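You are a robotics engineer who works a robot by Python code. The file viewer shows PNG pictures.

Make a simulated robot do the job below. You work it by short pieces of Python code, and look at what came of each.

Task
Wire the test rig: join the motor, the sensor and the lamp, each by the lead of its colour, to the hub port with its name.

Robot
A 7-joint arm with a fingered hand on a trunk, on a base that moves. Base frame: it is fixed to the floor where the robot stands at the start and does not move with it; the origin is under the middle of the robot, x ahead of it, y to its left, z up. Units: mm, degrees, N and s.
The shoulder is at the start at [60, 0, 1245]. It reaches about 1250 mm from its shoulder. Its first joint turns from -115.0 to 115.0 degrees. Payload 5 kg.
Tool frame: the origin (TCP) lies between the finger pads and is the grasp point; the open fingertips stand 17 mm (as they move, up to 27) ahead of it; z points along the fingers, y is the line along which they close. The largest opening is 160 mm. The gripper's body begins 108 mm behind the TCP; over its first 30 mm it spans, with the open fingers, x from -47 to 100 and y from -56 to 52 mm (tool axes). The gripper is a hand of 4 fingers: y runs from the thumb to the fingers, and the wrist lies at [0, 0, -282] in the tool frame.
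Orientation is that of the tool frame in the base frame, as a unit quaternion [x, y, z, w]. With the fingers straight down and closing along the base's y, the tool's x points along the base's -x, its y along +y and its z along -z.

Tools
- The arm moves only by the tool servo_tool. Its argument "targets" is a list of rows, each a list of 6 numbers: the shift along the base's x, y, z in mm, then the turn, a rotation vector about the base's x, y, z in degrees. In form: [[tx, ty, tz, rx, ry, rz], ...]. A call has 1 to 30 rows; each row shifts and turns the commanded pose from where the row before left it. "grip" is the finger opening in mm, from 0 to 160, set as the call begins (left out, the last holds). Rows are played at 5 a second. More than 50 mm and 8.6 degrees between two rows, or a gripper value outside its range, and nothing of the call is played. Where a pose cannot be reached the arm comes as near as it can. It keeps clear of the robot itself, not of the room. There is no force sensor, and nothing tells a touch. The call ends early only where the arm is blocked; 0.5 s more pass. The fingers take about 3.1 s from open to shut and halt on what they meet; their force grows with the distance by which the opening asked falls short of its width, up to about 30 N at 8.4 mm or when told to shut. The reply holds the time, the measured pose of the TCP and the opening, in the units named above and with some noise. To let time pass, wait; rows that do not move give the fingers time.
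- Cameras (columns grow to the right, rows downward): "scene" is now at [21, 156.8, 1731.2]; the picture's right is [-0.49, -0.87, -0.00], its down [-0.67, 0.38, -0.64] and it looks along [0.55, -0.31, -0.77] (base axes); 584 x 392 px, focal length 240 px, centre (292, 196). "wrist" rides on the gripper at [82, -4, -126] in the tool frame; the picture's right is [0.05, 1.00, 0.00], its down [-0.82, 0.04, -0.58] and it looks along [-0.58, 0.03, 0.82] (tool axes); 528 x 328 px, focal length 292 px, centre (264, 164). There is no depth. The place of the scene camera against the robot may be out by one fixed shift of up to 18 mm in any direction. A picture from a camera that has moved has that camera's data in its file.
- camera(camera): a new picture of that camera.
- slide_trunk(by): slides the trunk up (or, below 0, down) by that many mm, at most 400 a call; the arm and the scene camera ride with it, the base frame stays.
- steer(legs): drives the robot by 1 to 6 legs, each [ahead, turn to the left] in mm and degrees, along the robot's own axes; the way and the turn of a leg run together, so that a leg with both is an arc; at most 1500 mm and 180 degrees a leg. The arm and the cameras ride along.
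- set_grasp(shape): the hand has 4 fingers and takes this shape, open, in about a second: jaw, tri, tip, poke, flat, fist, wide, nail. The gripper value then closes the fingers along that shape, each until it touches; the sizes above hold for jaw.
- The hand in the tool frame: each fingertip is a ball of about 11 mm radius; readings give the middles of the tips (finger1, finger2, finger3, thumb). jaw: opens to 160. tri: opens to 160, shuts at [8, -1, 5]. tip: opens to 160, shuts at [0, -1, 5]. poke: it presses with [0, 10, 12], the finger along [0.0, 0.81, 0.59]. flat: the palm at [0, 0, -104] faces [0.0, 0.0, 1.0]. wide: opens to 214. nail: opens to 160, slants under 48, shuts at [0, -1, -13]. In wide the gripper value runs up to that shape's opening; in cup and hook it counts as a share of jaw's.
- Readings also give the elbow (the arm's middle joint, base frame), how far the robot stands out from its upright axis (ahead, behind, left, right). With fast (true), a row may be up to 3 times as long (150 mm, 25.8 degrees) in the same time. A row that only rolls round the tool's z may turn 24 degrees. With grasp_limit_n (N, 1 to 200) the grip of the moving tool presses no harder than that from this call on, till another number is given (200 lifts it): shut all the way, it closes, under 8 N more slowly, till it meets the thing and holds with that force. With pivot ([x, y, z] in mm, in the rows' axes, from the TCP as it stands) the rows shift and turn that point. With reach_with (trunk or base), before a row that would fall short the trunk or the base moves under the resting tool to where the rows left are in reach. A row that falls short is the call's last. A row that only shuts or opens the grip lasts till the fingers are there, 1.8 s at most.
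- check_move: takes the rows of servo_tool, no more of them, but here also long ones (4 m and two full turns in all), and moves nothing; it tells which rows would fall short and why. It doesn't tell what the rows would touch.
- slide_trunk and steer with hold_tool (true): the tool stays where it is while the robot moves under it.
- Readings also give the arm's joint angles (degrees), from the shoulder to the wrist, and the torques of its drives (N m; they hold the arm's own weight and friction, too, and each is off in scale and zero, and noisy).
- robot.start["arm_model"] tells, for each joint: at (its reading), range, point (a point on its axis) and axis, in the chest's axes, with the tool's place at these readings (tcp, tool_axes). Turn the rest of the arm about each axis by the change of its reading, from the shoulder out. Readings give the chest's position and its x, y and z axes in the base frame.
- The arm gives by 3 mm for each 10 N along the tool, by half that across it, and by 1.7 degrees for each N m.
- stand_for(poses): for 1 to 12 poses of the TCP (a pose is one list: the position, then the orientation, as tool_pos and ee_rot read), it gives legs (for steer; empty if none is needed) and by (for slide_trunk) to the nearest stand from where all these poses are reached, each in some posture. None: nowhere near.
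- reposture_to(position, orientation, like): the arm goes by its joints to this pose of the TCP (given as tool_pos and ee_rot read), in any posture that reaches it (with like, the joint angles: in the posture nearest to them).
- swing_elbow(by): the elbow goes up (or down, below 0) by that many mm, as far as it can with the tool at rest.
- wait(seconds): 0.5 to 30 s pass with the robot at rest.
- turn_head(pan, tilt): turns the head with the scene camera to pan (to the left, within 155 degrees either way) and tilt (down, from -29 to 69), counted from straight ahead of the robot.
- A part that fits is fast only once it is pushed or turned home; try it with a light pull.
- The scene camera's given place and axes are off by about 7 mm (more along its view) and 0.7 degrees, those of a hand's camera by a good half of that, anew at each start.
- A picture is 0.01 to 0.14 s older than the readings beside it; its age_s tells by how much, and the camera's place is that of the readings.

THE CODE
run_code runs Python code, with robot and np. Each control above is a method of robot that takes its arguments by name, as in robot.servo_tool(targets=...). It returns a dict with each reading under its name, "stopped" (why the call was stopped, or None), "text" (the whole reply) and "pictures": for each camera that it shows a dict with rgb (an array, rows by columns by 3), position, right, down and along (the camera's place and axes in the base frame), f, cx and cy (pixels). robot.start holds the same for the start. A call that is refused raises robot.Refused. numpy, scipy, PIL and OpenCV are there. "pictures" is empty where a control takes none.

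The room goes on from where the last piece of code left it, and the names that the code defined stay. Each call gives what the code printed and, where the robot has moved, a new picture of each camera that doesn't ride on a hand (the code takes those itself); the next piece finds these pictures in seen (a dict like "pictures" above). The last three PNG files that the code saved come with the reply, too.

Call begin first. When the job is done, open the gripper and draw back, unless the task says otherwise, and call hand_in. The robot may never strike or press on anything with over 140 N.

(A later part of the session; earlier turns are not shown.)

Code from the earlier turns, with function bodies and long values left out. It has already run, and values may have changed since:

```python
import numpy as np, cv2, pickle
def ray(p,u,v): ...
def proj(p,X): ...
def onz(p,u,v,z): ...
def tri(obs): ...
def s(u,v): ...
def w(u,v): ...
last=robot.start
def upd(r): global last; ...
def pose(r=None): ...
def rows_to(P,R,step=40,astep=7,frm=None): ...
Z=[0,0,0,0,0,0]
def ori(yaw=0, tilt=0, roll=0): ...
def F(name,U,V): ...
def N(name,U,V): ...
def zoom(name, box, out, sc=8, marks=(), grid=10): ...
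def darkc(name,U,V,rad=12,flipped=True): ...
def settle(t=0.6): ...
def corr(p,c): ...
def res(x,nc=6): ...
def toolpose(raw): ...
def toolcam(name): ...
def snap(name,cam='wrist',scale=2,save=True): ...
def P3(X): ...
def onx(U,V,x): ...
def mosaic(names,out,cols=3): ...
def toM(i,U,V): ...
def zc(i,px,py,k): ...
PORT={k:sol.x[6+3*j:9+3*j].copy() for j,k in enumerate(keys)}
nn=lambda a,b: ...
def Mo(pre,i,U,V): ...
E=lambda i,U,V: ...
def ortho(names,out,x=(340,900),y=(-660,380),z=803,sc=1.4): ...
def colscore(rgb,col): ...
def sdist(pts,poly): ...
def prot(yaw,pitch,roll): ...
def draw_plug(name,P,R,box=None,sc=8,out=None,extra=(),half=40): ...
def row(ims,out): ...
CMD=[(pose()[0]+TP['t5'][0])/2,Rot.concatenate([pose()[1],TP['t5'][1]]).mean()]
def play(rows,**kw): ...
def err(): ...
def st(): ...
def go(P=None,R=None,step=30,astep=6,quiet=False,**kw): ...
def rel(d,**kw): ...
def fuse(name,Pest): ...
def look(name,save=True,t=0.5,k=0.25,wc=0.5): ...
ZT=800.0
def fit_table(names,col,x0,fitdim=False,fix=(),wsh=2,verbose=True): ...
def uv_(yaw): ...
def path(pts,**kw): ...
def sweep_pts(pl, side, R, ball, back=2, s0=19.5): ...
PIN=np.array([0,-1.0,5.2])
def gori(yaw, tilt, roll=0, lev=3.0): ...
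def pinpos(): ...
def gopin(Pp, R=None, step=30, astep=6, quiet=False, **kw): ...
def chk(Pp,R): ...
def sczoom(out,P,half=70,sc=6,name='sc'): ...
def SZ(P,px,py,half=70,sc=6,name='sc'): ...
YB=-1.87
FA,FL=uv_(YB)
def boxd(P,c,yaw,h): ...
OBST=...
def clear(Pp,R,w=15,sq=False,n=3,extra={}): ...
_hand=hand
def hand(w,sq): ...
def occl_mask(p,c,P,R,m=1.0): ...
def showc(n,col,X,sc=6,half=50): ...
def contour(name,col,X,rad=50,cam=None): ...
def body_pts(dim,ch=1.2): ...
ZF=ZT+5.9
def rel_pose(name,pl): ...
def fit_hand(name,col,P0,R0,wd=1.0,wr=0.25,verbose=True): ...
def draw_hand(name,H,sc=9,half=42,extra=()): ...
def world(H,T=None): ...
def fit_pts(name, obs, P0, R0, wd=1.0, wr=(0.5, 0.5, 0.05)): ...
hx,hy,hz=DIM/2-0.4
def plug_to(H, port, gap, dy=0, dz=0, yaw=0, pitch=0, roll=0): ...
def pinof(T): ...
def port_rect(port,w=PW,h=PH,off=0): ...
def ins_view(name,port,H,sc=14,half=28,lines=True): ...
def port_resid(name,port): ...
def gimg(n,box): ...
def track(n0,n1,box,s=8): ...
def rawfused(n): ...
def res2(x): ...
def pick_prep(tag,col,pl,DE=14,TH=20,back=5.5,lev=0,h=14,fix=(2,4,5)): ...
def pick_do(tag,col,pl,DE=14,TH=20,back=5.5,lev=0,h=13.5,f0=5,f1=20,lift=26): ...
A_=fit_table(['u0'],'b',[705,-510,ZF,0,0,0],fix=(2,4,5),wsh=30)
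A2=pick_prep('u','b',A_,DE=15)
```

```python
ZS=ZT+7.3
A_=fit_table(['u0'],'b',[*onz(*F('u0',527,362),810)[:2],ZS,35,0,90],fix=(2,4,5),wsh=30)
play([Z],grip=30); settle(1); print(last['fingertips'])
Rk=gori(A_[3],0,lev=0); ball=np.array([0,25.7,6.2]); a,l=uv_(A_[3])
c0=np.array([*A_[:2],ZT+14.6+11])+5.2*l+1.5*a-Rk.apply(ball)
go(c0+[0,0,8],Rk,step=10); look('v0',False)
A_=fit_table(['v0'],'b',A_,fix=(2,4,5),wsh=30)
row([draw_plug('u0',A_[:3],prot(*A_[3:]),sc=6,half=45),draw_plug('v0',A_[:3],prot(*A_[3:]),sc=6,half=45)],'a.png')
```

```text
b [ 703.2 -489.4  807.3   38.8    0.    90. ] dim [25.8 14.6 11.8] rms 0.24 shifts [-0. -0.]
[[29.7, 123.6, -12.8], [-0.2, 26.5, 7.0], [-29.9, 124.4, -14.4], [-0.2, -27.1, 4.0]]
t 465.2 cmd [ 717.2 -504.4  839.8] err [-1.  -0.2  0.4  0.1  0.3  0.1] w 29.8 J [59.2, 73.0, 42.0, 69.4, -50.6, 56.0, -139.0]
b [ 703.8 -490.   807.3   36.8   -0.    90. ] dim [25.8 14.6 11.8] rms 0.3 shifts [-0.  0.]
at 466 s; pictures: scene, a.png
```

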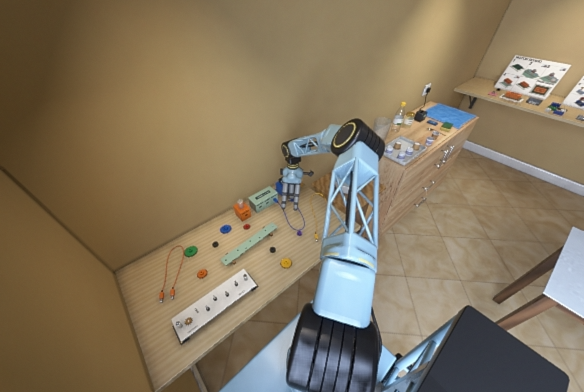

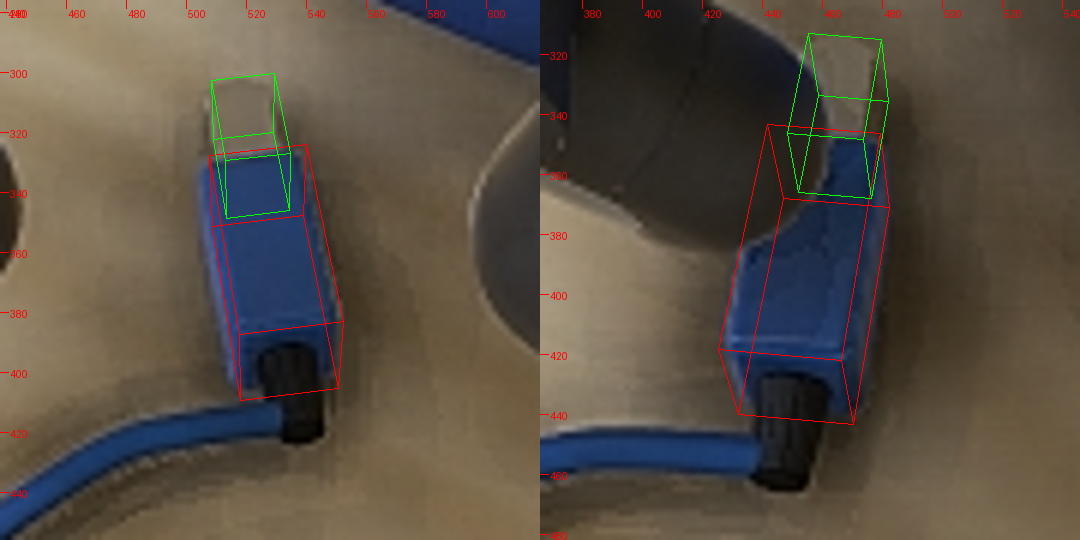

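```python
play([Z],grip=10); settle(1.2); print(last['fingertips'])
ball=np.array([0,15.5,6.2]); a,l=uv_(37.8); A_[:2]=[703.5,-489.7]
c0=np.array([*A_[:2],ZT+14.6+11])+5.2*l+1.0*a-Rk.apply(ball)
print(clear(c0+Rk.apply(PIN)-[0,0,2],Rk,10))
go(c0+[0,0,6],Rk,step=5,quiet=True); print(look('v1',False,k=0,wc=0).round(1),last['joint torques'])
go(c0+[0,0,-1.5],Rk,step=2,quiet=True); print(look('v2',False,k=0,wc=0).round(1),last['joint torques'])
go(c0+[0,0,-1.5]+7*l,Rk,step=1.5,quiet=True); print(look('v3',False,k=0,wc=0).round(1),last['joint torques'])
go(c0+[0,0,-1.5]+13*l,Rk,step=1.5,quiet=True); print(look('v4',False,k=0,wc=0).round(1),last['joint torques'])
row([zoom(n,(420,280,600,480),None,4) for n in ['v1','v2','v3','v4']],'a.png')
```

```text
[[29.9, 125.1, -15.2], [0.4, 14.8, 6.4], [-29.7, 125.1, -14.6], [-0.3, -17.2, 3.6]]
[(1.6, 'thm', 'lamp'), (4.2, 'thm', 'sensor'), (10.7, 'thi', 'sensor')]
[ 0.4 -1.6 -0.1  0.1  0.1  0.1] [-1.17, -52.56, 15.26, -10.1, 0.19, 0.41, -0.35]
[0.8 0.1 1.4 0.1 0.2 0. ] [-0.66, -50.41, 14.42, -9.56, 0.18, 0.23, -0.31]
[-0.4 -1.3  0.9  0.1  0.1  0. ] [-0.46, -51.92, 14.97, -9.61, 0.13, 0.19, -0.3]
[-0.3  0.7 -0.6  0.1  0.1 -0. ] [-0.67, -52.25, 15.22, -10.25, 0.27, 0.28, -0.28]
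at 475 s; pictures: scene, a.png
```

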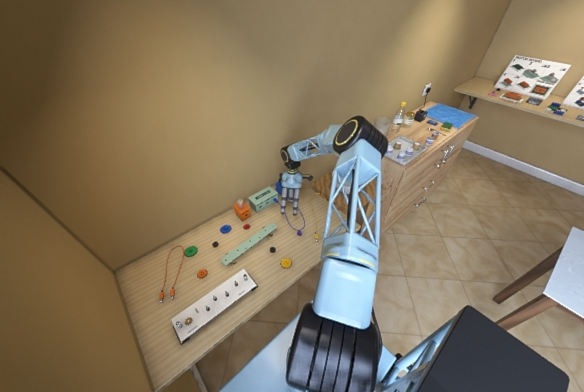

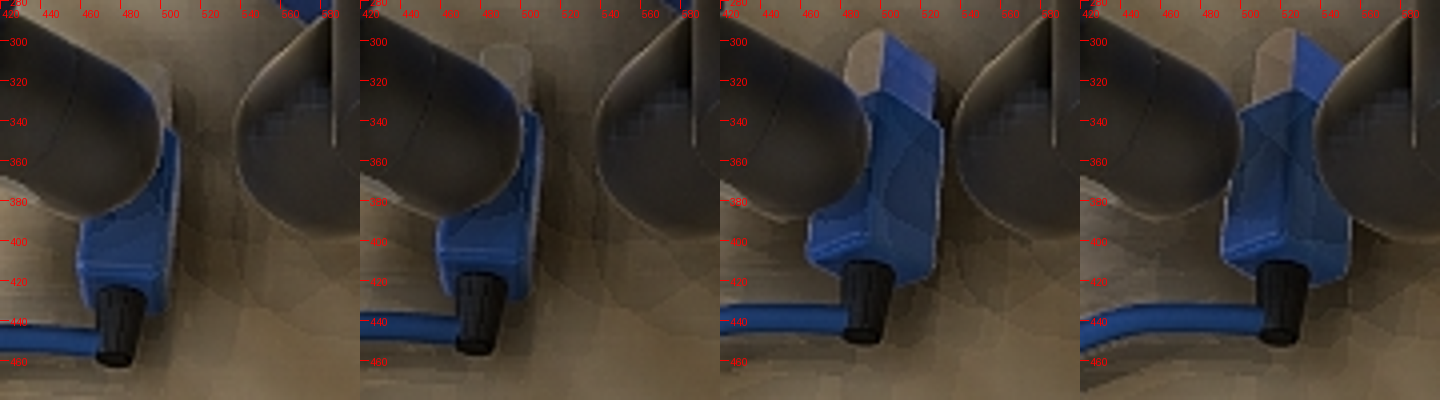

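```python
go(c0+[0,0,-1.5]+18*l,Rk,step=1.5,quiet=True); look('v5',False,k=0)
go(c0+[0,0,0]+24*l,Rk,step=2,quiet=True); look('v6',False,k=0)
rel([0,0,15],step=5,quiet=True,grip=30); gopin([682,-492,850],gori(38,3,lev=0),step=10); look('v7',False)
row([zoom(n,(420,280,620,480),None,5) for n in ['v5','v6','v7']],'a.png')
```

```text
t 480.6 cmd [ 681.2 -491.4  855.2] err [-0.2 -0.3 -0.2  0.3  0.1  0.3] w 29.8 J [64.5, 69.5, 43.4, 78.8, -50.6, 51.3, -137.1]
at 481 s; pictures: scene, a.png
```

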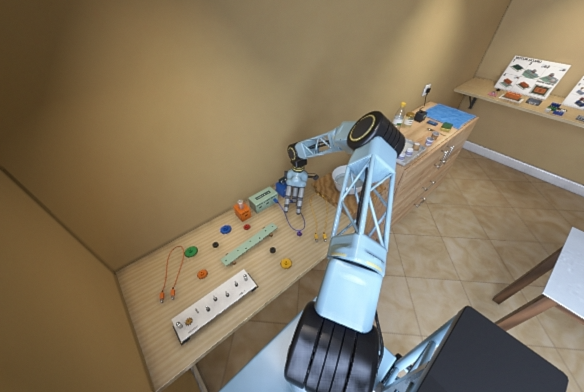

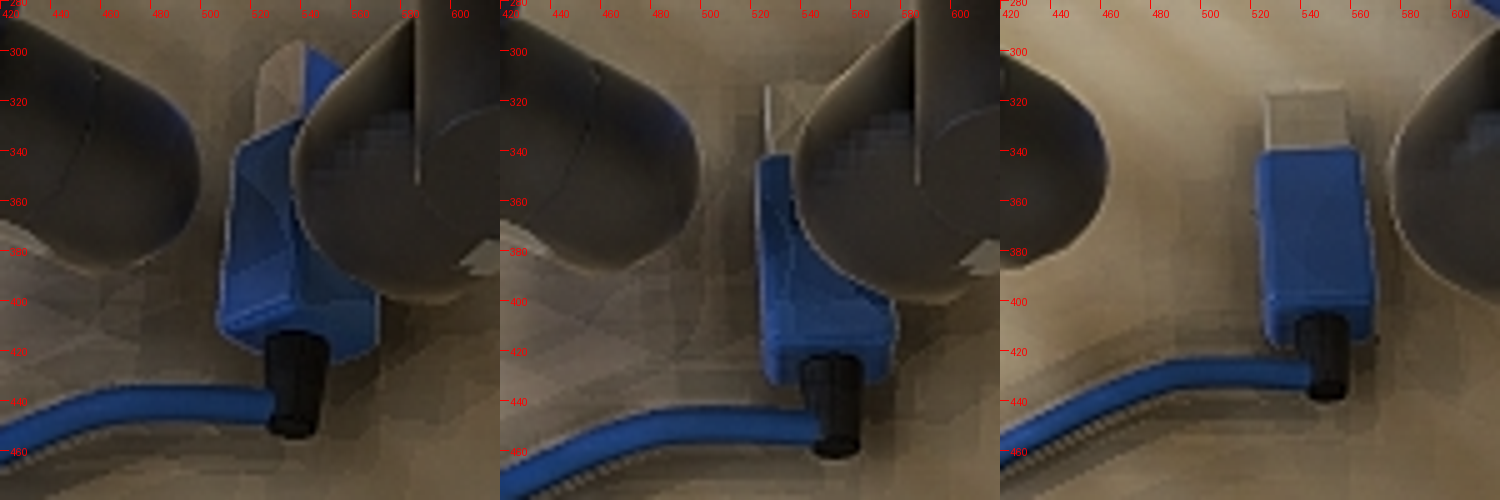

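```python
A_=fit_table(['v7'],'b',[*onz(*F('v7',544,372),809)[:2],ZF,41,0,0],fix=(2,4,5),wsh=30)
A_[3]=(A_[3]+41)/2
A2=pick_prep('u','b',A_,DE=11,TH=5,back=4.5,h=12)
draw_plug('ua',A_[:3],prot(*A_[3:]),sc=7,half=45,out='a.png');
```

```text
b [ 700.2 -486.1  805.9   44.5   -0.     0. ] dim [25.8 14.6 11.8] rms 0.17 shifts [-0.  0.]
clear [(-4.2, 'thm', 'sensor'), (10.8, 'thm', 'lamp')] [(-2.4, 'thm', 'sensor'), (-0.4, 'f1_0', 'table')]
b [ 700.4 -486.2  805.9   45.5   -0.     0. ] dim [25.8 14.6 11.8] rms 0.17 shifts [-0.  0.]
at 483 s; pictures: scene, a.png
```

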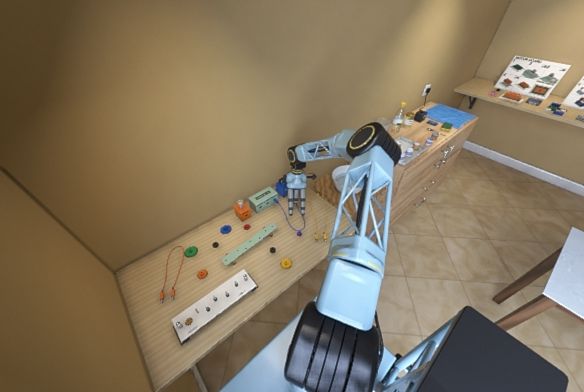

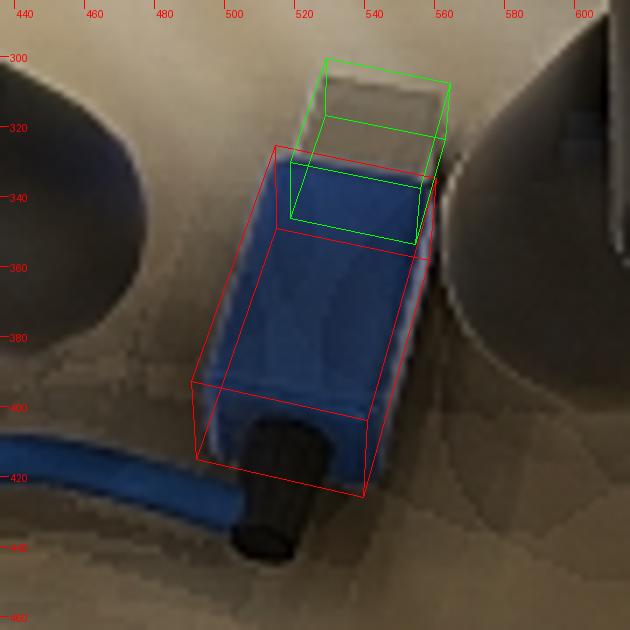

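```python
A_=A2.copy()
Rg=gori(A_[3]-6,3,lev=0); a,l=uv_(A_[3]); print(clear(np.array([*A_[:2],ZT+12])-3*a,Rg,22))
gopin(np.array([*A_[:2],ZT+27])-3*a,Rg,quiet=True)
pick_do('u','b',A_,DE=-6,TH=3,back=3,h=12,f0=6,f1=6,lift=12)
gopin([688,-500,826],gori(15,3,lev=0),step=8,quiet=True); gopin([686,-518,826],gori(-14,3,lev=0),step=8,quiet=True)
print(clear(pinpos()-[0,0,12],CMD[1],14,True))
gopin([686,-518,814],None,step=4,quiet=True); settle(.5)
play([Z],grip=26,grasp_limit_n=200); settle(1.2)
rel([0,0,22],step=6,quiet=True); gopin([683,-518,838],gori(-3,3,lev=0),quiet=True); look('u0')
A_=fit_table(['u0'],'b',[689,-518,ZF,-12,0,0],fix=(2,4,5),wsh=30)
```

```text
[(6.3, 'thm', 'sensor'), (9.0, 'thm', 'lamp'), (12.2, 'f2d', 'table')]
touch [ 0.6 -0.4  1.8 -0.2 -0.1 -0. ] [-0.53, -48.55, 14.14, -8.27, 0.34, 0.33, -0.28]
13.8
12.8 [[30.0, 95.4, 4.1], [-0.6, 15.3, 6.6], [-29.7, 93.9, 4.4], [-0.1, -18.8, 3.5]]
[(2.6, 'f1_0', 'table'), (5.8, 'f3_0', 'table'), (8.7, 'f3_0', 'hub')]
b [ 666.  -499.4  805.9   47.2   -0.    -0. ] dim [25.8 14.6 11.8] rms 2.18 shifts [ 0. -0.]
at 501 s; pictures: scene, u0.png
```

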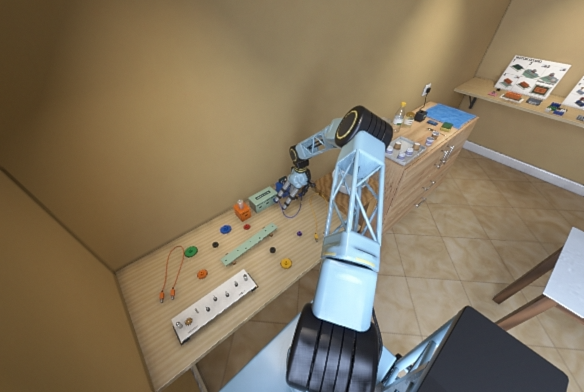

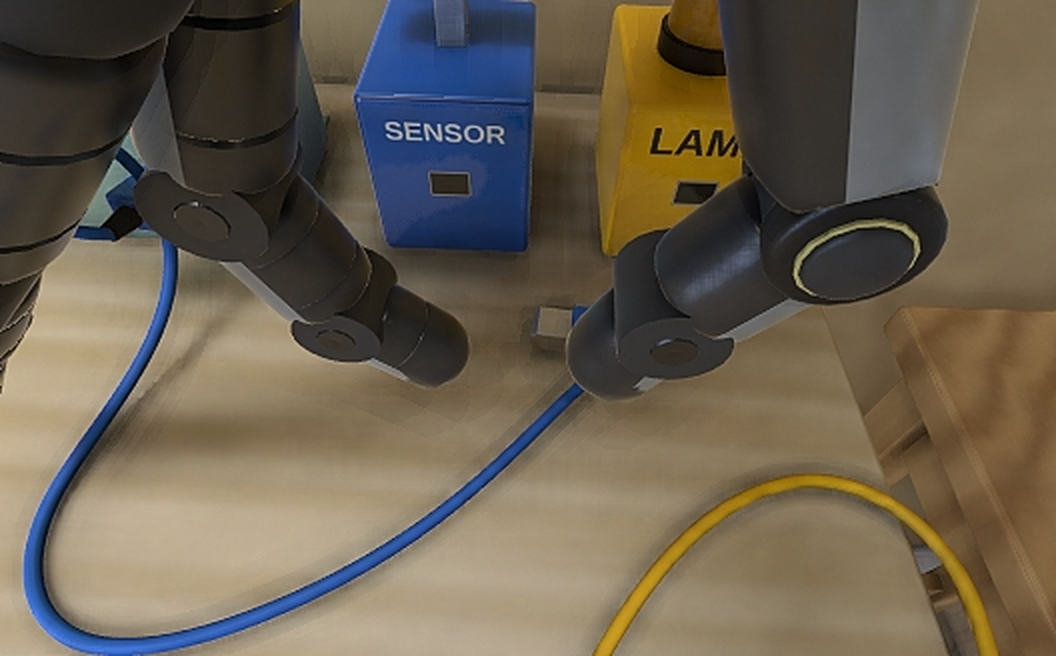

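```python
print(last['fingertips'],[ (CMD[0]+CMD[1].apply(f)).round() for f in last['fingertips']],last['joint torques'])
zoom('u0',(40,100,260,300),'a.png',8); sczoom('b.png',[690,-440,830],half=35,sc=12)
```

```text
[[30.5, 124.0, -15.2], [-0.2, 24.0, 7.3], [-30.0, 130.8, -21.1], [-0.9, -24.8, 4.0]] [array([ 659., -392.,  856.]), array([ 685., -494.,  835.]), array([ 719., -388.,  865.]), array([ 683., -542.,  839.])] [-2.3, -52.42, 15.89, -8.86, 1.24, 0.62, -0.46]
at 501 s; pictures: a.png, b.png
```

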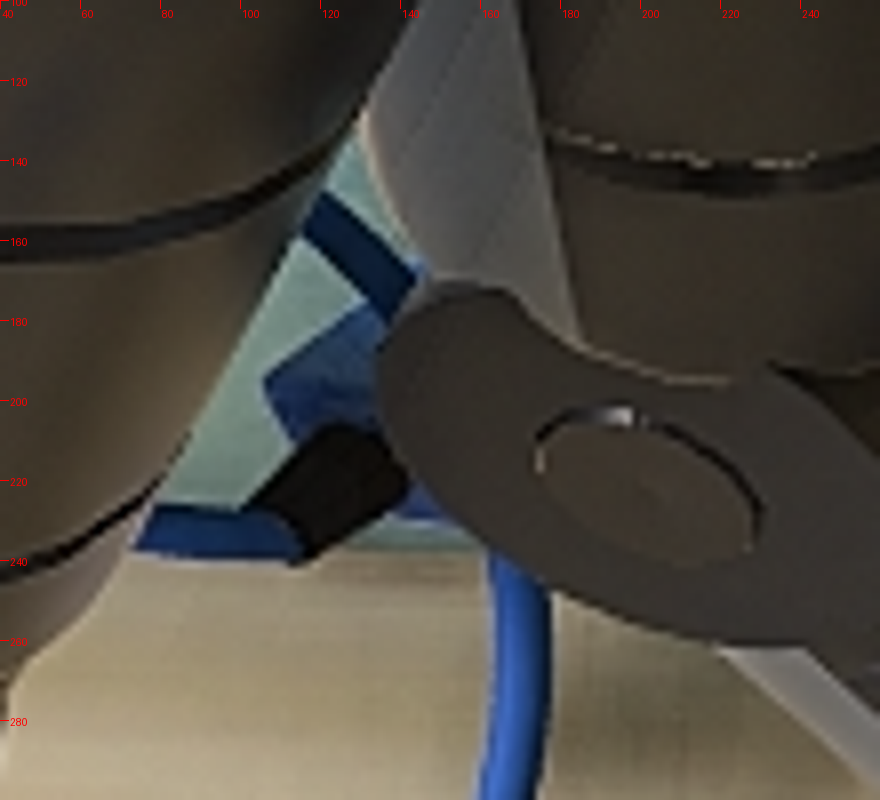

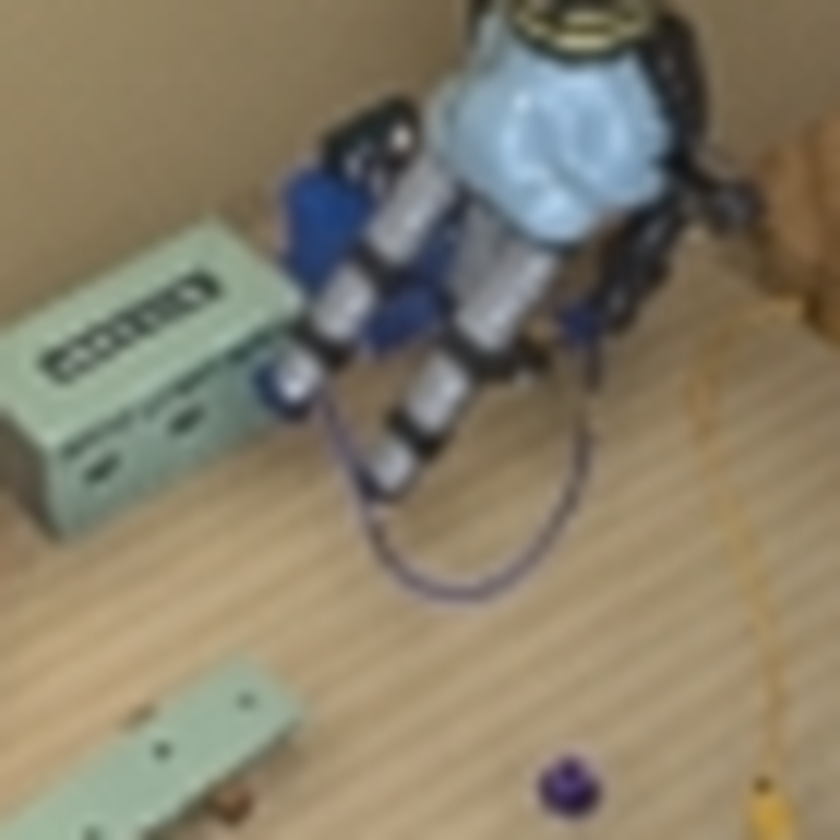

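```python
rel([0,0,15],step=3,quiet=True); look('x0',False); print(last['fingertips'][2],last['joint torques'])
rel([0,0,25],step=4,quiet=True); look('x1',False); print(last['fingertips'][2],last['joint torques'])
row([zoom(n,(40,100,300,400),None,5) for n in ['x0','x1']],'a.png'); sczoom('b.png',[690,-440,830],half=35,sc=10)
```

```text
[-30.1, 122.7, -13.0] [-0.56, -54.04, 14.61, -10.19, 0.92, 0.43, -0.44]
[-29.7, 130.6, -21.6] [-1.0, -52.8, 15.97, -11.55, 0.73, 0.23, -0.43]
at 505 s; pictures: scene, a.png, b.png
```

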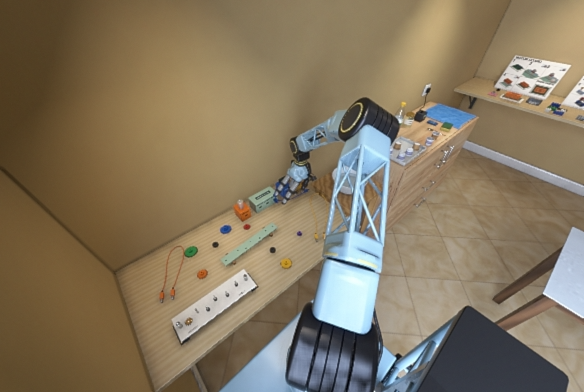

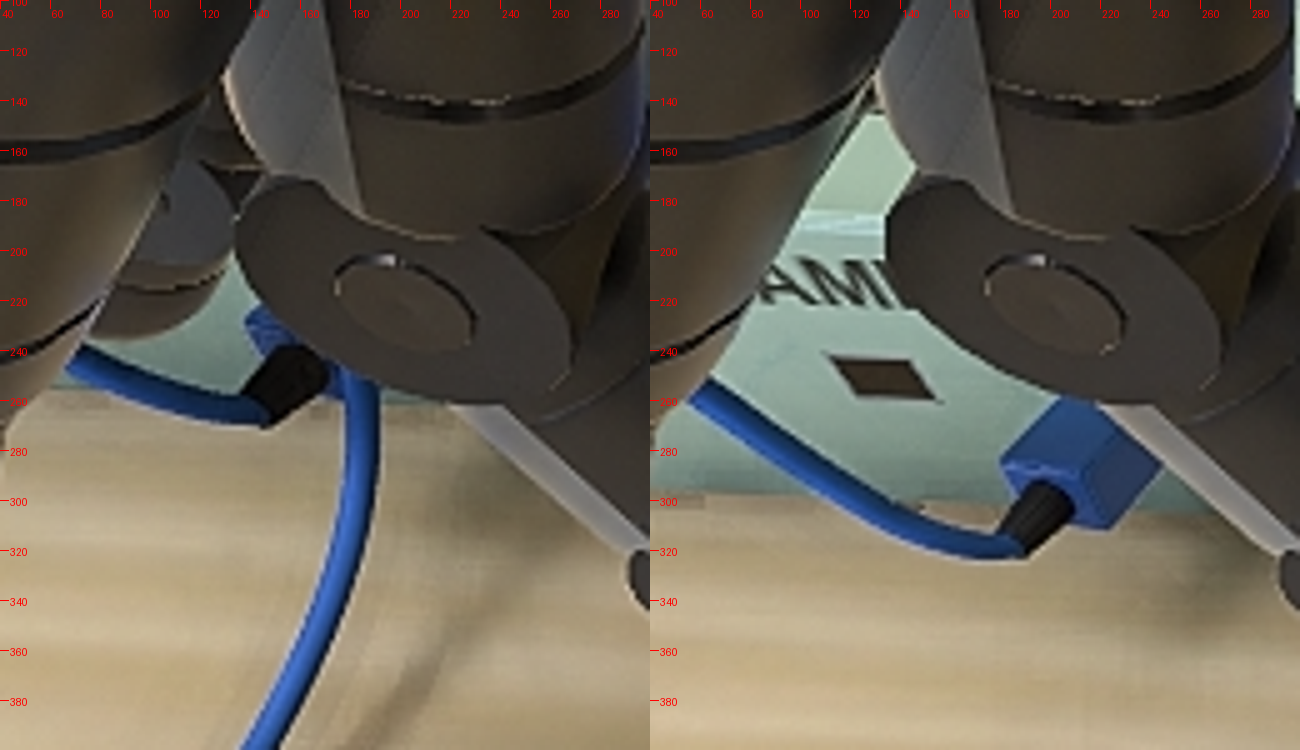

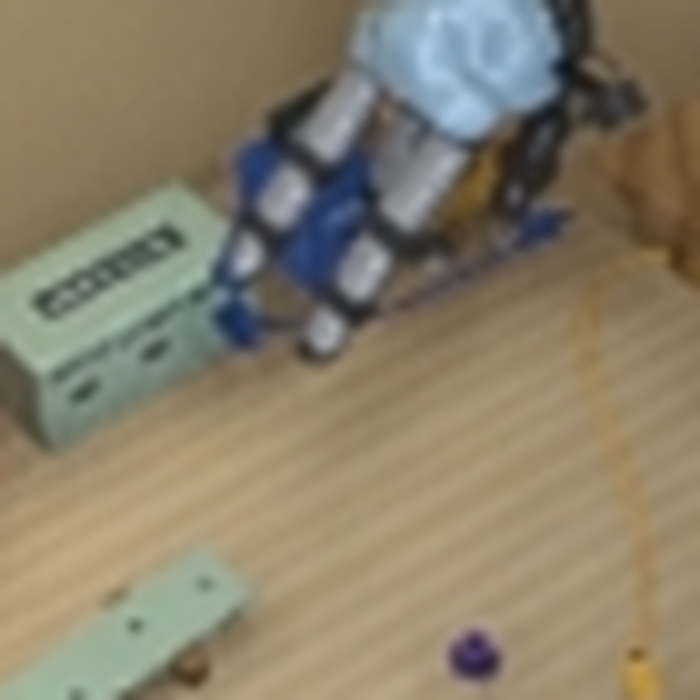

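```python
look('x2'); print(last['fingertips'],[ (CMD[0]+CMD[1].apply(f)).round() for f in last['fingertips']],last['joint torques'])
sczoom('b.png',[700,-430,860],half=28,sc=14)
```

```text
[[30.5, 124.0, -15.2], [-0.2, 24.0, 7.3], [-29.7, 130.6, -21.6], [-0.9, -24.8, 4.0]] [array([ 659., -392.,  895.]), array([ 685., -493.,  875.]), array([ 719., -388.,  904.]), array([ 683., -542.,  879.])] [-0.79, -52.71, 15.36, -11.31, 0.87, 0.25, -0.43]
at 506 s; pictures: scene, x2.png, b.png
```

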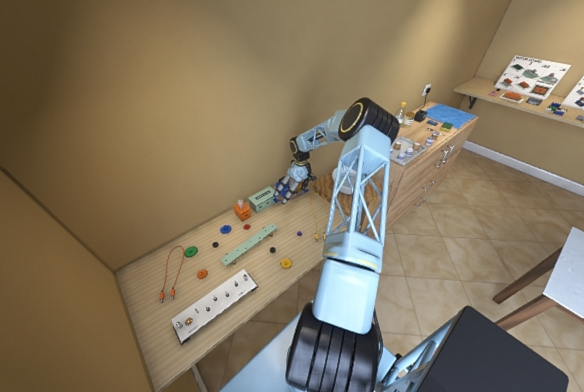

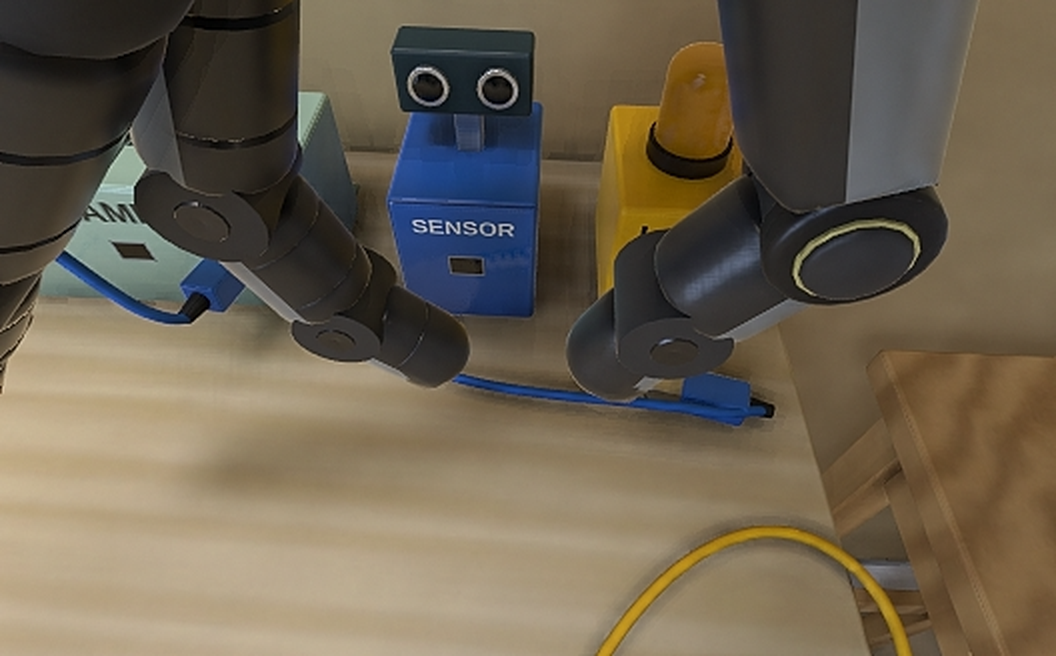

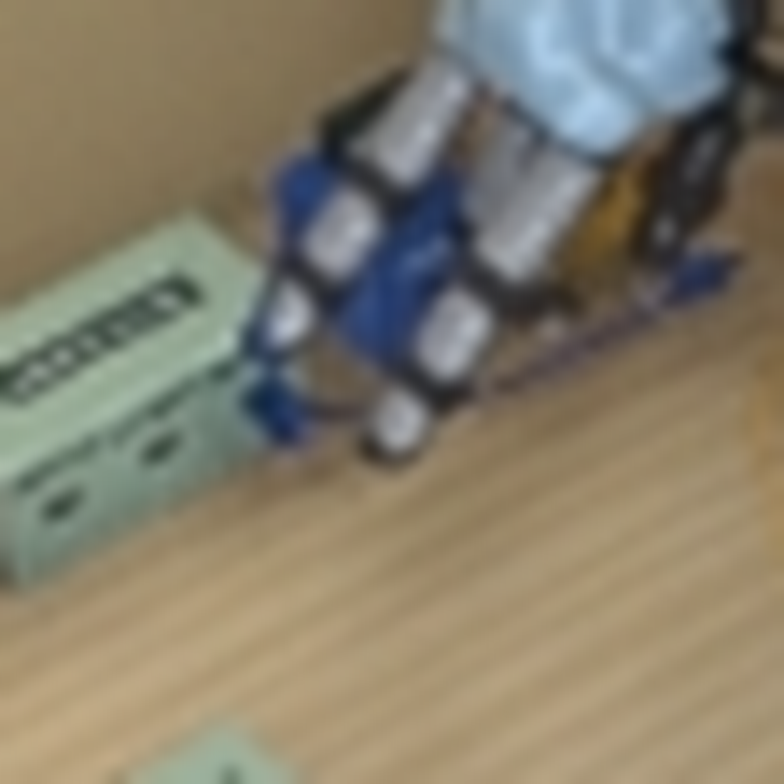

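```python
rel([-30,0,0],step=4,quiet=True); look('x3',False); print(last['fingertips'][2],last['joint torques'])
rel([-40,0,0],step=5,quiet=True); look('x4',False); print(last['fingertips'][2],last['joint torques'])
mosaic(['x3','x4'],'a.png',2); sczoom('b.png',[680,-450,860],half=40,sc=10)
```

```text
[-29.8, 130.4, -21.2] [-0.78, -49.87, 14.42, -10.29, 0.56, 0.66, -0.65]
[-29.6, 130.8, -21.0] [0.42, -47.67, 14.23, -9.31, 0.34, 0.5, -0.57]
at 511 s; pictures: scene, a.png, b.png
```

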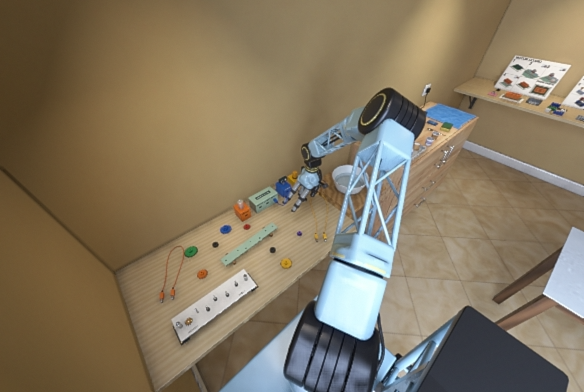

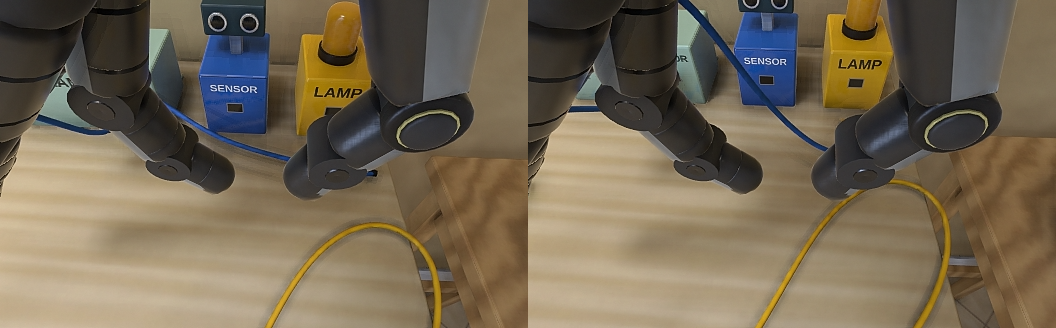

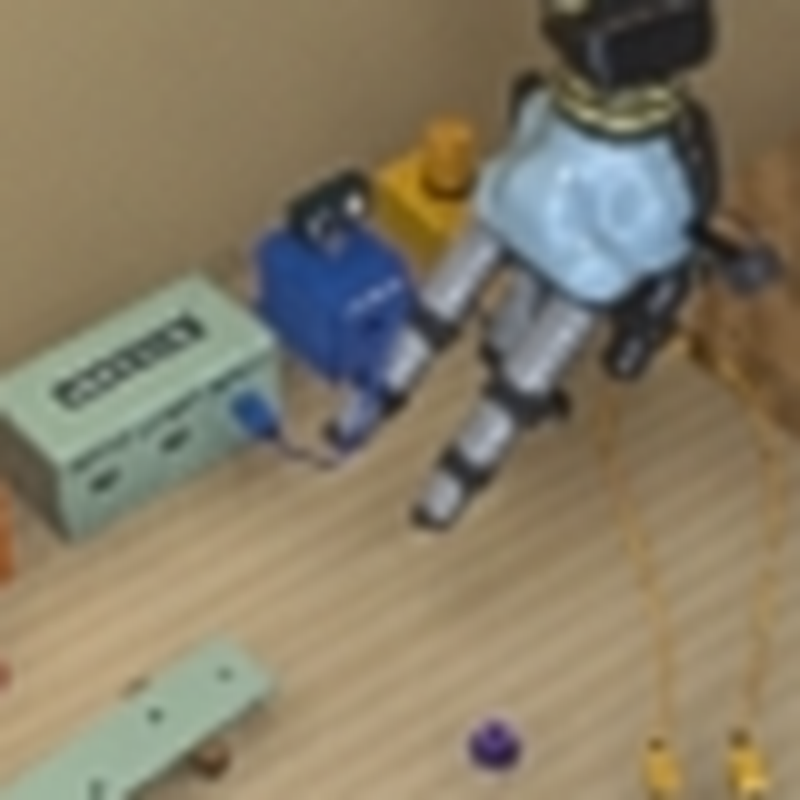

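```python
play([Z],grip=0,grasp_limit_n=10); settle(3); look('x5',False); print(last['fingertips'],last['joint torques'])
sczoom('b.png',[660,-450,860],half=40,sc=10)
mosaic(['x5'],'a.png',1)
```

```text
[[30.0, 95.1, 4.7], [-0.8, 6.2, 8.5], [-30.1, 94.0, 5.0], [-0.3, -10.2, 4.9]] [-0.94, -48.16, 13.74, -10.72, 0.33, 0.25, -0.32]
at 516 s; pictures: scene, b.png, a.png
```

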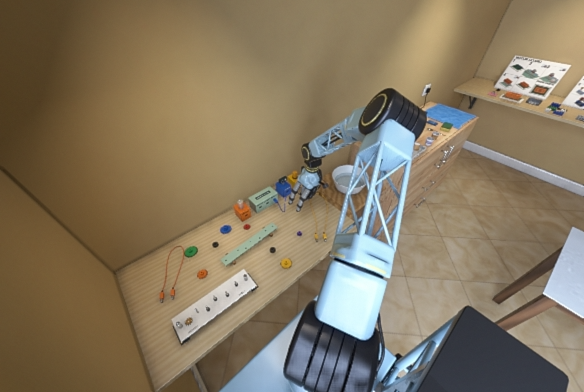

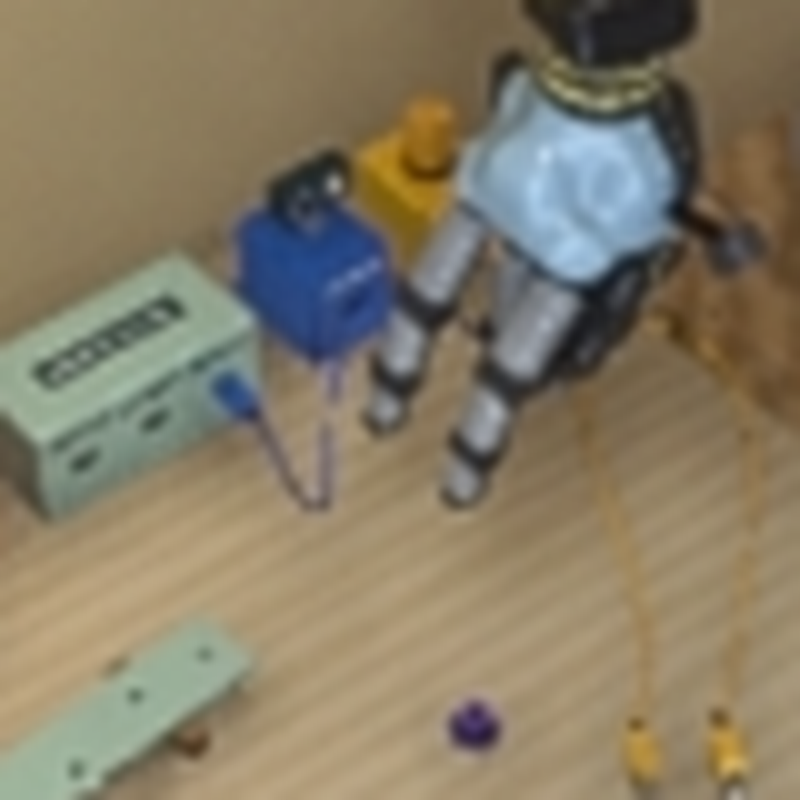

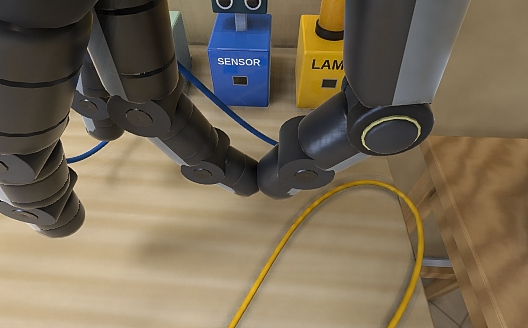

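```python
gopin([570,-510,930],gori(0,5,lev=0),step=8,quiet=True); play([Z],grip=140,grasp_limit_n=200); settle(3); look('x6')
sczoom('b.png',[680,-470,840],half=40,sc=10)
```

```text
at 525 s; pictures: scene, x6.png, b.png
```

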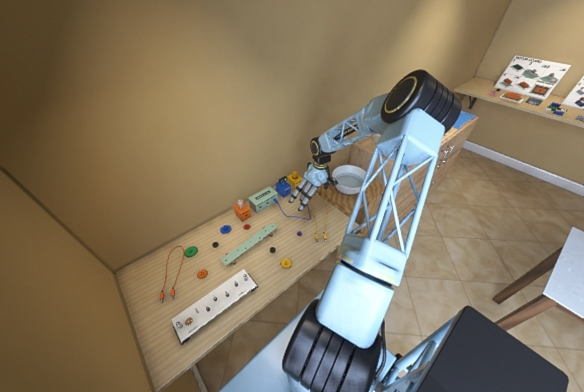

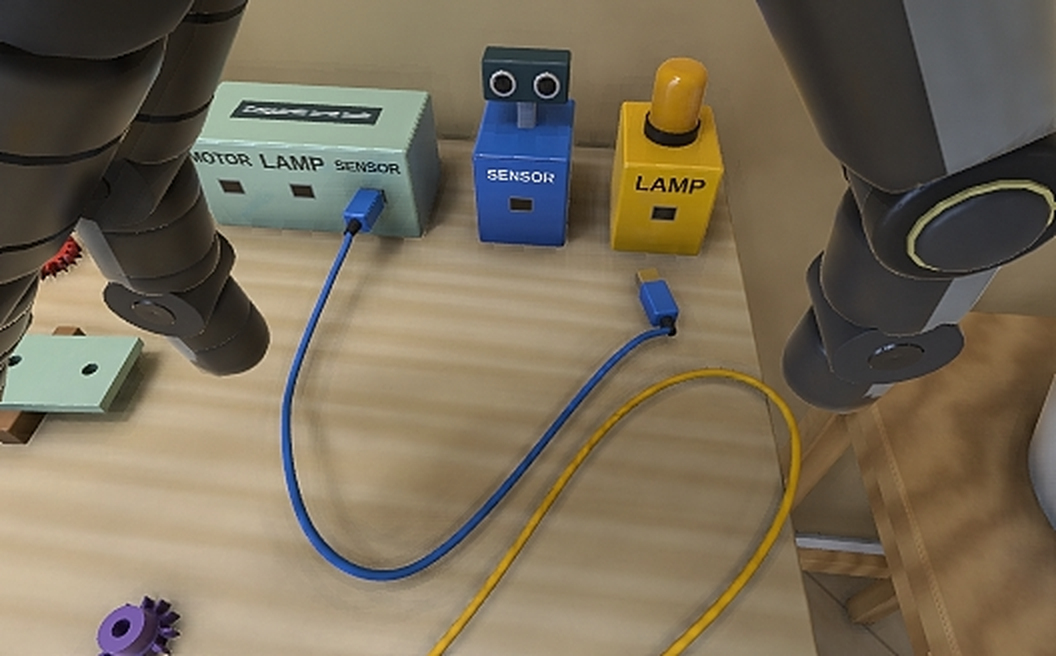

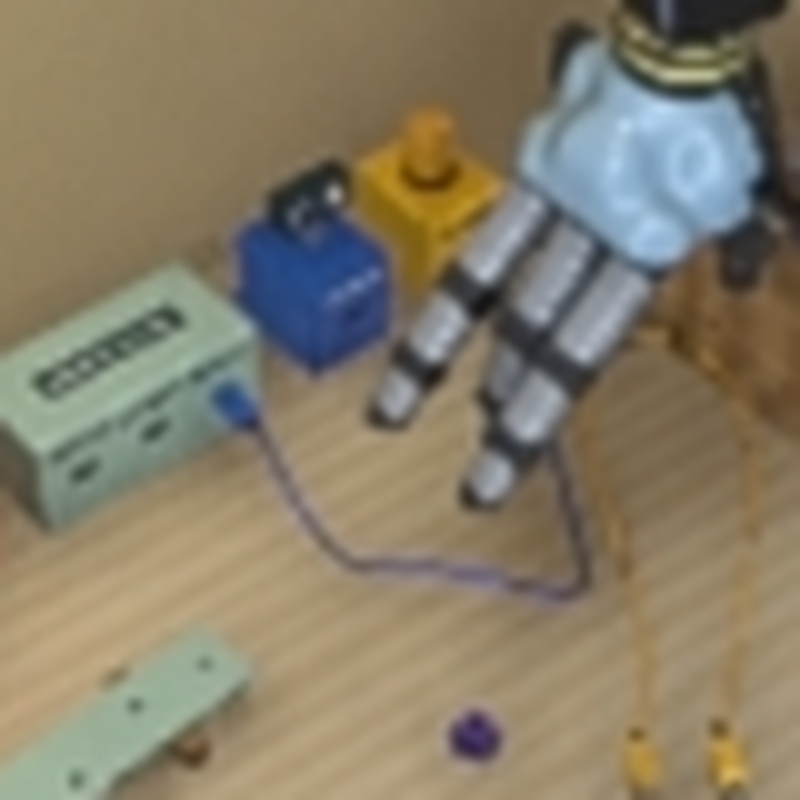

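```python
A_=fit_table(['x6'],'b',[*onz(*F('x6',658,302),809)[:2],ZF,8,0,0],fix=(2,4,5),wsh=30)
play([Z],grip=30); settle(2)
A2=pick_prep('u','b',A_,DE=12,TH=5,back=5,h=12)
draw_plug('ua',A2[:3],prot(*A2[3:]),sc=7,half=45,out='a.png');
```

```text
b [ 704.  -578.   805.9   12.1    0.    -0. ] dim [25.8 14.6 11.8] rms 1.79 shifts [-0. -0.]
clear [(12.1, 'f2d', 'table'), (16.5, 'f1_0', 'table')] [(-0.4, 'f1_0', 'table'), (4.8, 'f3_0', 'table')]
b [ 702.2 -578.9  805.9   15.7    0.     0. ] dim [25.8 14.6 11.8] rms 0.22 shifts [-0.  0.]
at 535 s; pictures: scene, a.png
```

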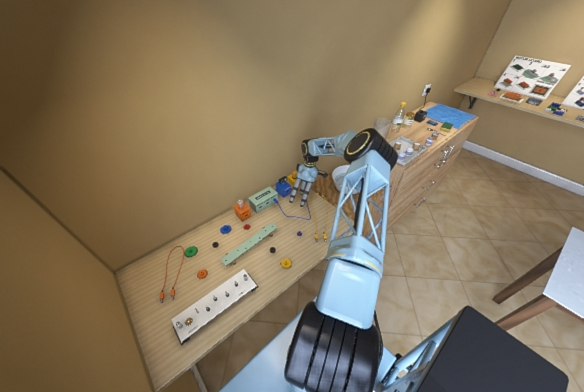

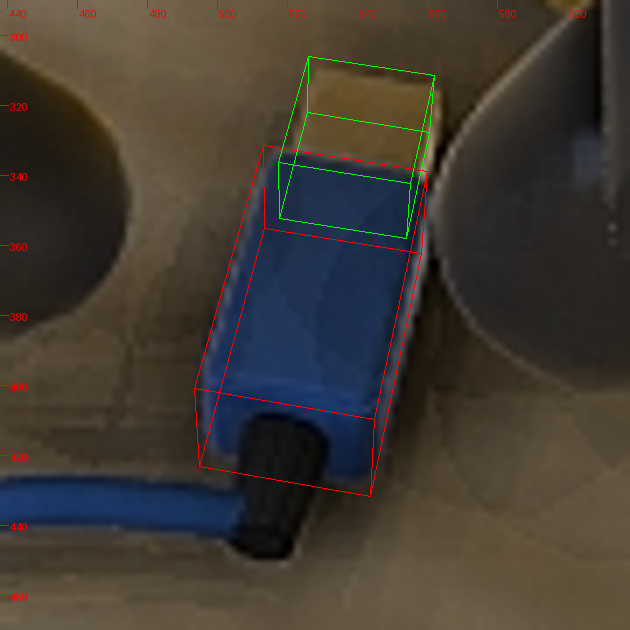

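```python
A_=A2.copy(); A_[3]=14.8; A_[1]-=0.4
pick_do('u','b',A_,DE=12,TH=5,back=4.5,h=11.5,f0=4,f1=4,lift=40)
row([zoom(n,(440,250,620,450),None,5) for n in ['ub','uc','ud']],'a.png')
```

```text
touch [ 0.2  0.4  1.7  0.  -0.2  0.1] [-0.49, -49.7, 13.18, -8.63, 0.38, 0.26, -0.18]
12.2
11.1 [[30.1, 104.7, -1.1], [0.2, 14.2, 5.6], [-30.3, 105.9, -0.8], [-0.9, -18.8, 3.8]]
at 542 s; pictures: scene, a.png
```

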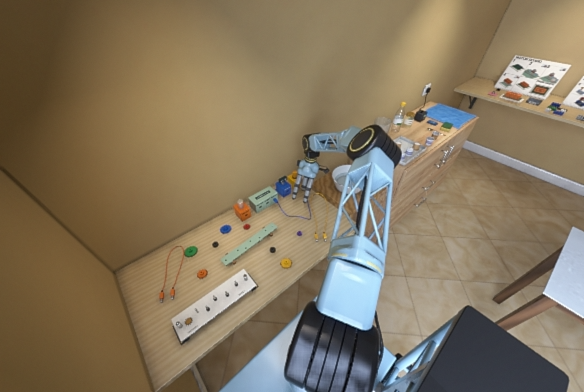

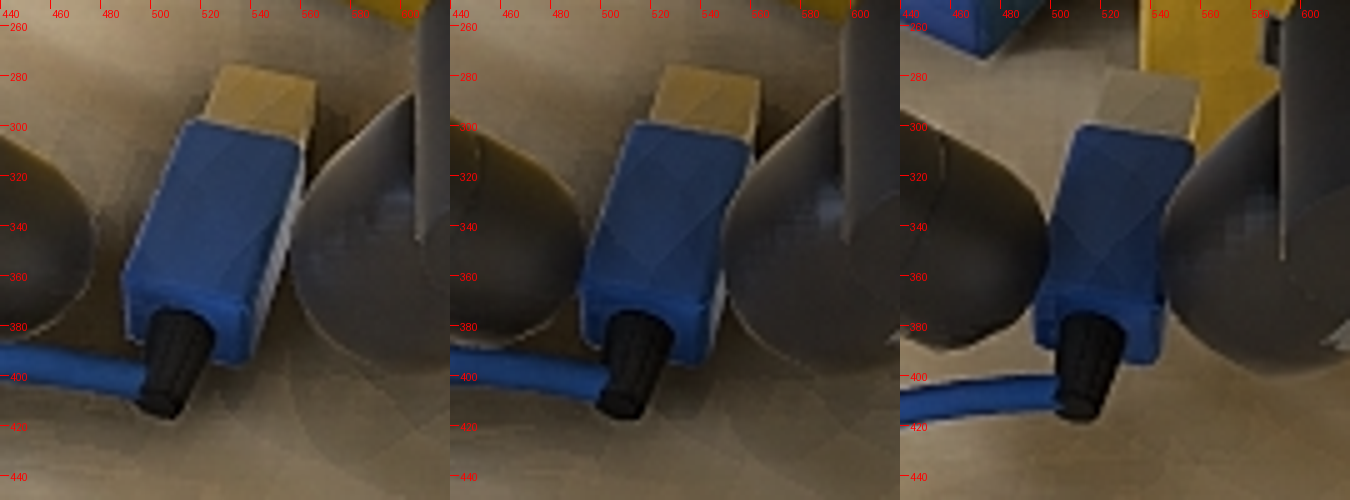

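```python
look('ue',False,t=2); print(last['width'],track('ud','ue',(490,290,560,400)))
H0=rel_pose('ub',A_); print(H0[0])
cs=[zoom(n,(470,260,580,430),None,10,grid=5) for n in ['ub','ue']]; row(cs,'a.png')
```

```text
11.1 [0. 0.]
[-3.317 -2.175 12.879]
at 544 s; pictures: scene, a.png
```

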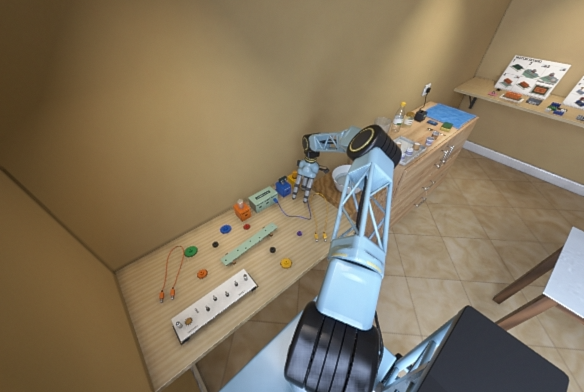

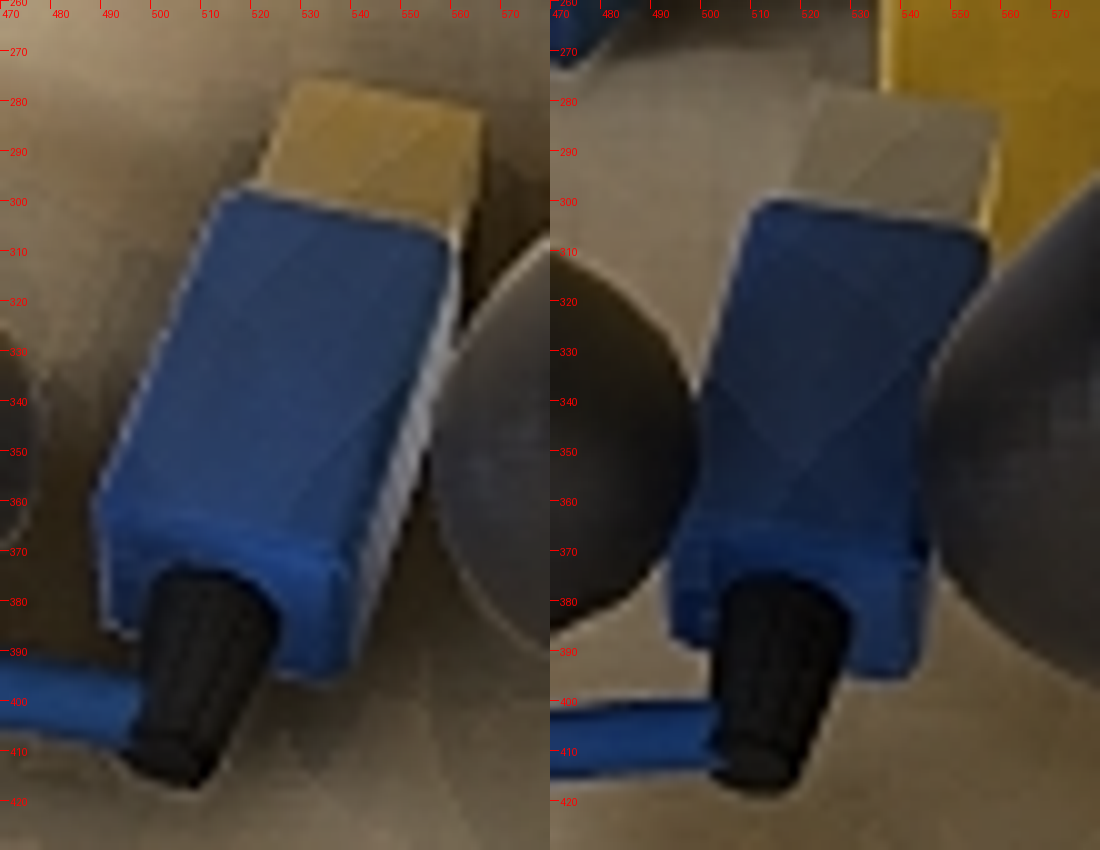

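```python
KP=dict(FTL=[hx,hy,hz],FTR=[hx,-hy,hz],RBL=[-hx,hy,-hz],RBR=[-hx,-hy,-hz],ML=[24.2,5.9,4],MR=[24.2,-5.9,4],REL=[-22.5,0,0],RTL=[-hx,hy,hz],RTR=[-hx,-hy,hz])
def kp(**k): return [(KP[a],*b) for a,b in k.items()]
Hb=fit_pts('ub',kp(FTL=(515,297.5),FTR=(560.5,307),RBL=(490,386),RBR=(539,397.5),ML=(529,275),MR=(566,282.5),REL=(503.5,412)),*H0,wd=.5,wr=(3,3,.03))
H=fit_pts('ue',kp(FTL=(511.5,299.5),FTR=(558.5,307),RBL=(493.5,389),RBR=(544,396.5),ML=(523.5,276.5),MR=(560,282),REL=(511,414)),*Hb,wd=.5,wr=(.4,.4,.03))
print(H[0],world(H)[2],CMD[1].as_euler('ZYX',degrees=True))
def hand(w,sq):
    h=_hand(w,bool(sq)); h['wrist']=([0,0,-282],55); h['wr2']=([0,0,-210],55)
    if sq and sq<1:
        h0=_hand(w,False)
        for k in h0:
            if k[:2] in('f1','f3'): h[k]=(np.array(h[k][0])*sq+np.array(h0[k][0])*(1-sq),h[k][1])
    return h
for gp in (0,-4,-7):
  for yw in (0,3):
    T=plug_to(H,'dS',gp,dz=-1,yaw=yw); print(gp,yw,clear(pinof(T),T[1],12,.63))
T=plug_to(H,'dS',20,dz=18,yaw=2.5); go(*T,step=8,quiet=True)
T=plug_to(H,'dS',20,dz=-1,yaw=2.5); go(*T,step=5); look('i0'); print(port_resid('i0','dS'))
ins_view('i0','dS',H,sc=10,half=42).save('a.png')
```

```text
change [-0.8  0.3  0.2  0.   0.   0.3] res [ 0.   0.1 -0.3  0.1 -0.2 -0.5  0.4 -0.3  0.2  0.2 -0.1  0.2  0.   0.3  0.3  0.   0.1  0. ]
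change [-0.1 -0.2  0.7  0.1  0.7  4.7] res [-0.2  0.1 -0.   0.4 -0.3 -0.5  0.5 -0.7  0.4  0.1 -0.3  0.2 -0.1  0.5  0.3  0.   0.3  0.1]
[-4.262 -2.033 13.751] [19.747 -0.868  0.276] [-153.138    5.054  179.898]
0 0 [(4.5, 'f3_0', 'hub'), (5.0, 'f3_1', 'hub'), (5.2, 'f3_0', 'pS')]
0 3 [(4.5, 'f3_0', 'pS'), (9.8, 'f3_1', 'hub'), (10.2, 'f3_0', 'hub')]
-4 0 [(0.5, 'f3_0', 'hub'), (1.4, 'f3_1', 'hub'), (5.2, 'f3_0', 'pS')]
-4 3 [(4.5, 'f3_0', 'pS'), (6.1, 'f3_1', 'hub'), (6.2, 'f3_0', 'hub')]
-7 0 [(-2.5, 'f3_0', 'hub'), (-1.2, 'f3_1', 'hub'), (5.2, 'f3_0', 'pS')]
-7 3 [(3.2, 'f3_0', 'hub'), (3.3, 'f3_1', 'hub'), (4.5, 'f3_0', 'pS')]
t 547.3 cmd [ 703.4 -493.8  845.8] err [0.9 0.1 0.9 0.3 0.3 0.1] w 11.1 J [61.1, 68.3, 38.0, 78.0, -45.7, 44.8, -108.9]
[ 0.   -2.53]
i0 gap 20.0 left 0.3 up -1.0 ypr [ 2.5 -0.3  0.2]
at 548 s; pictures: scene, i0.png, a.png
```

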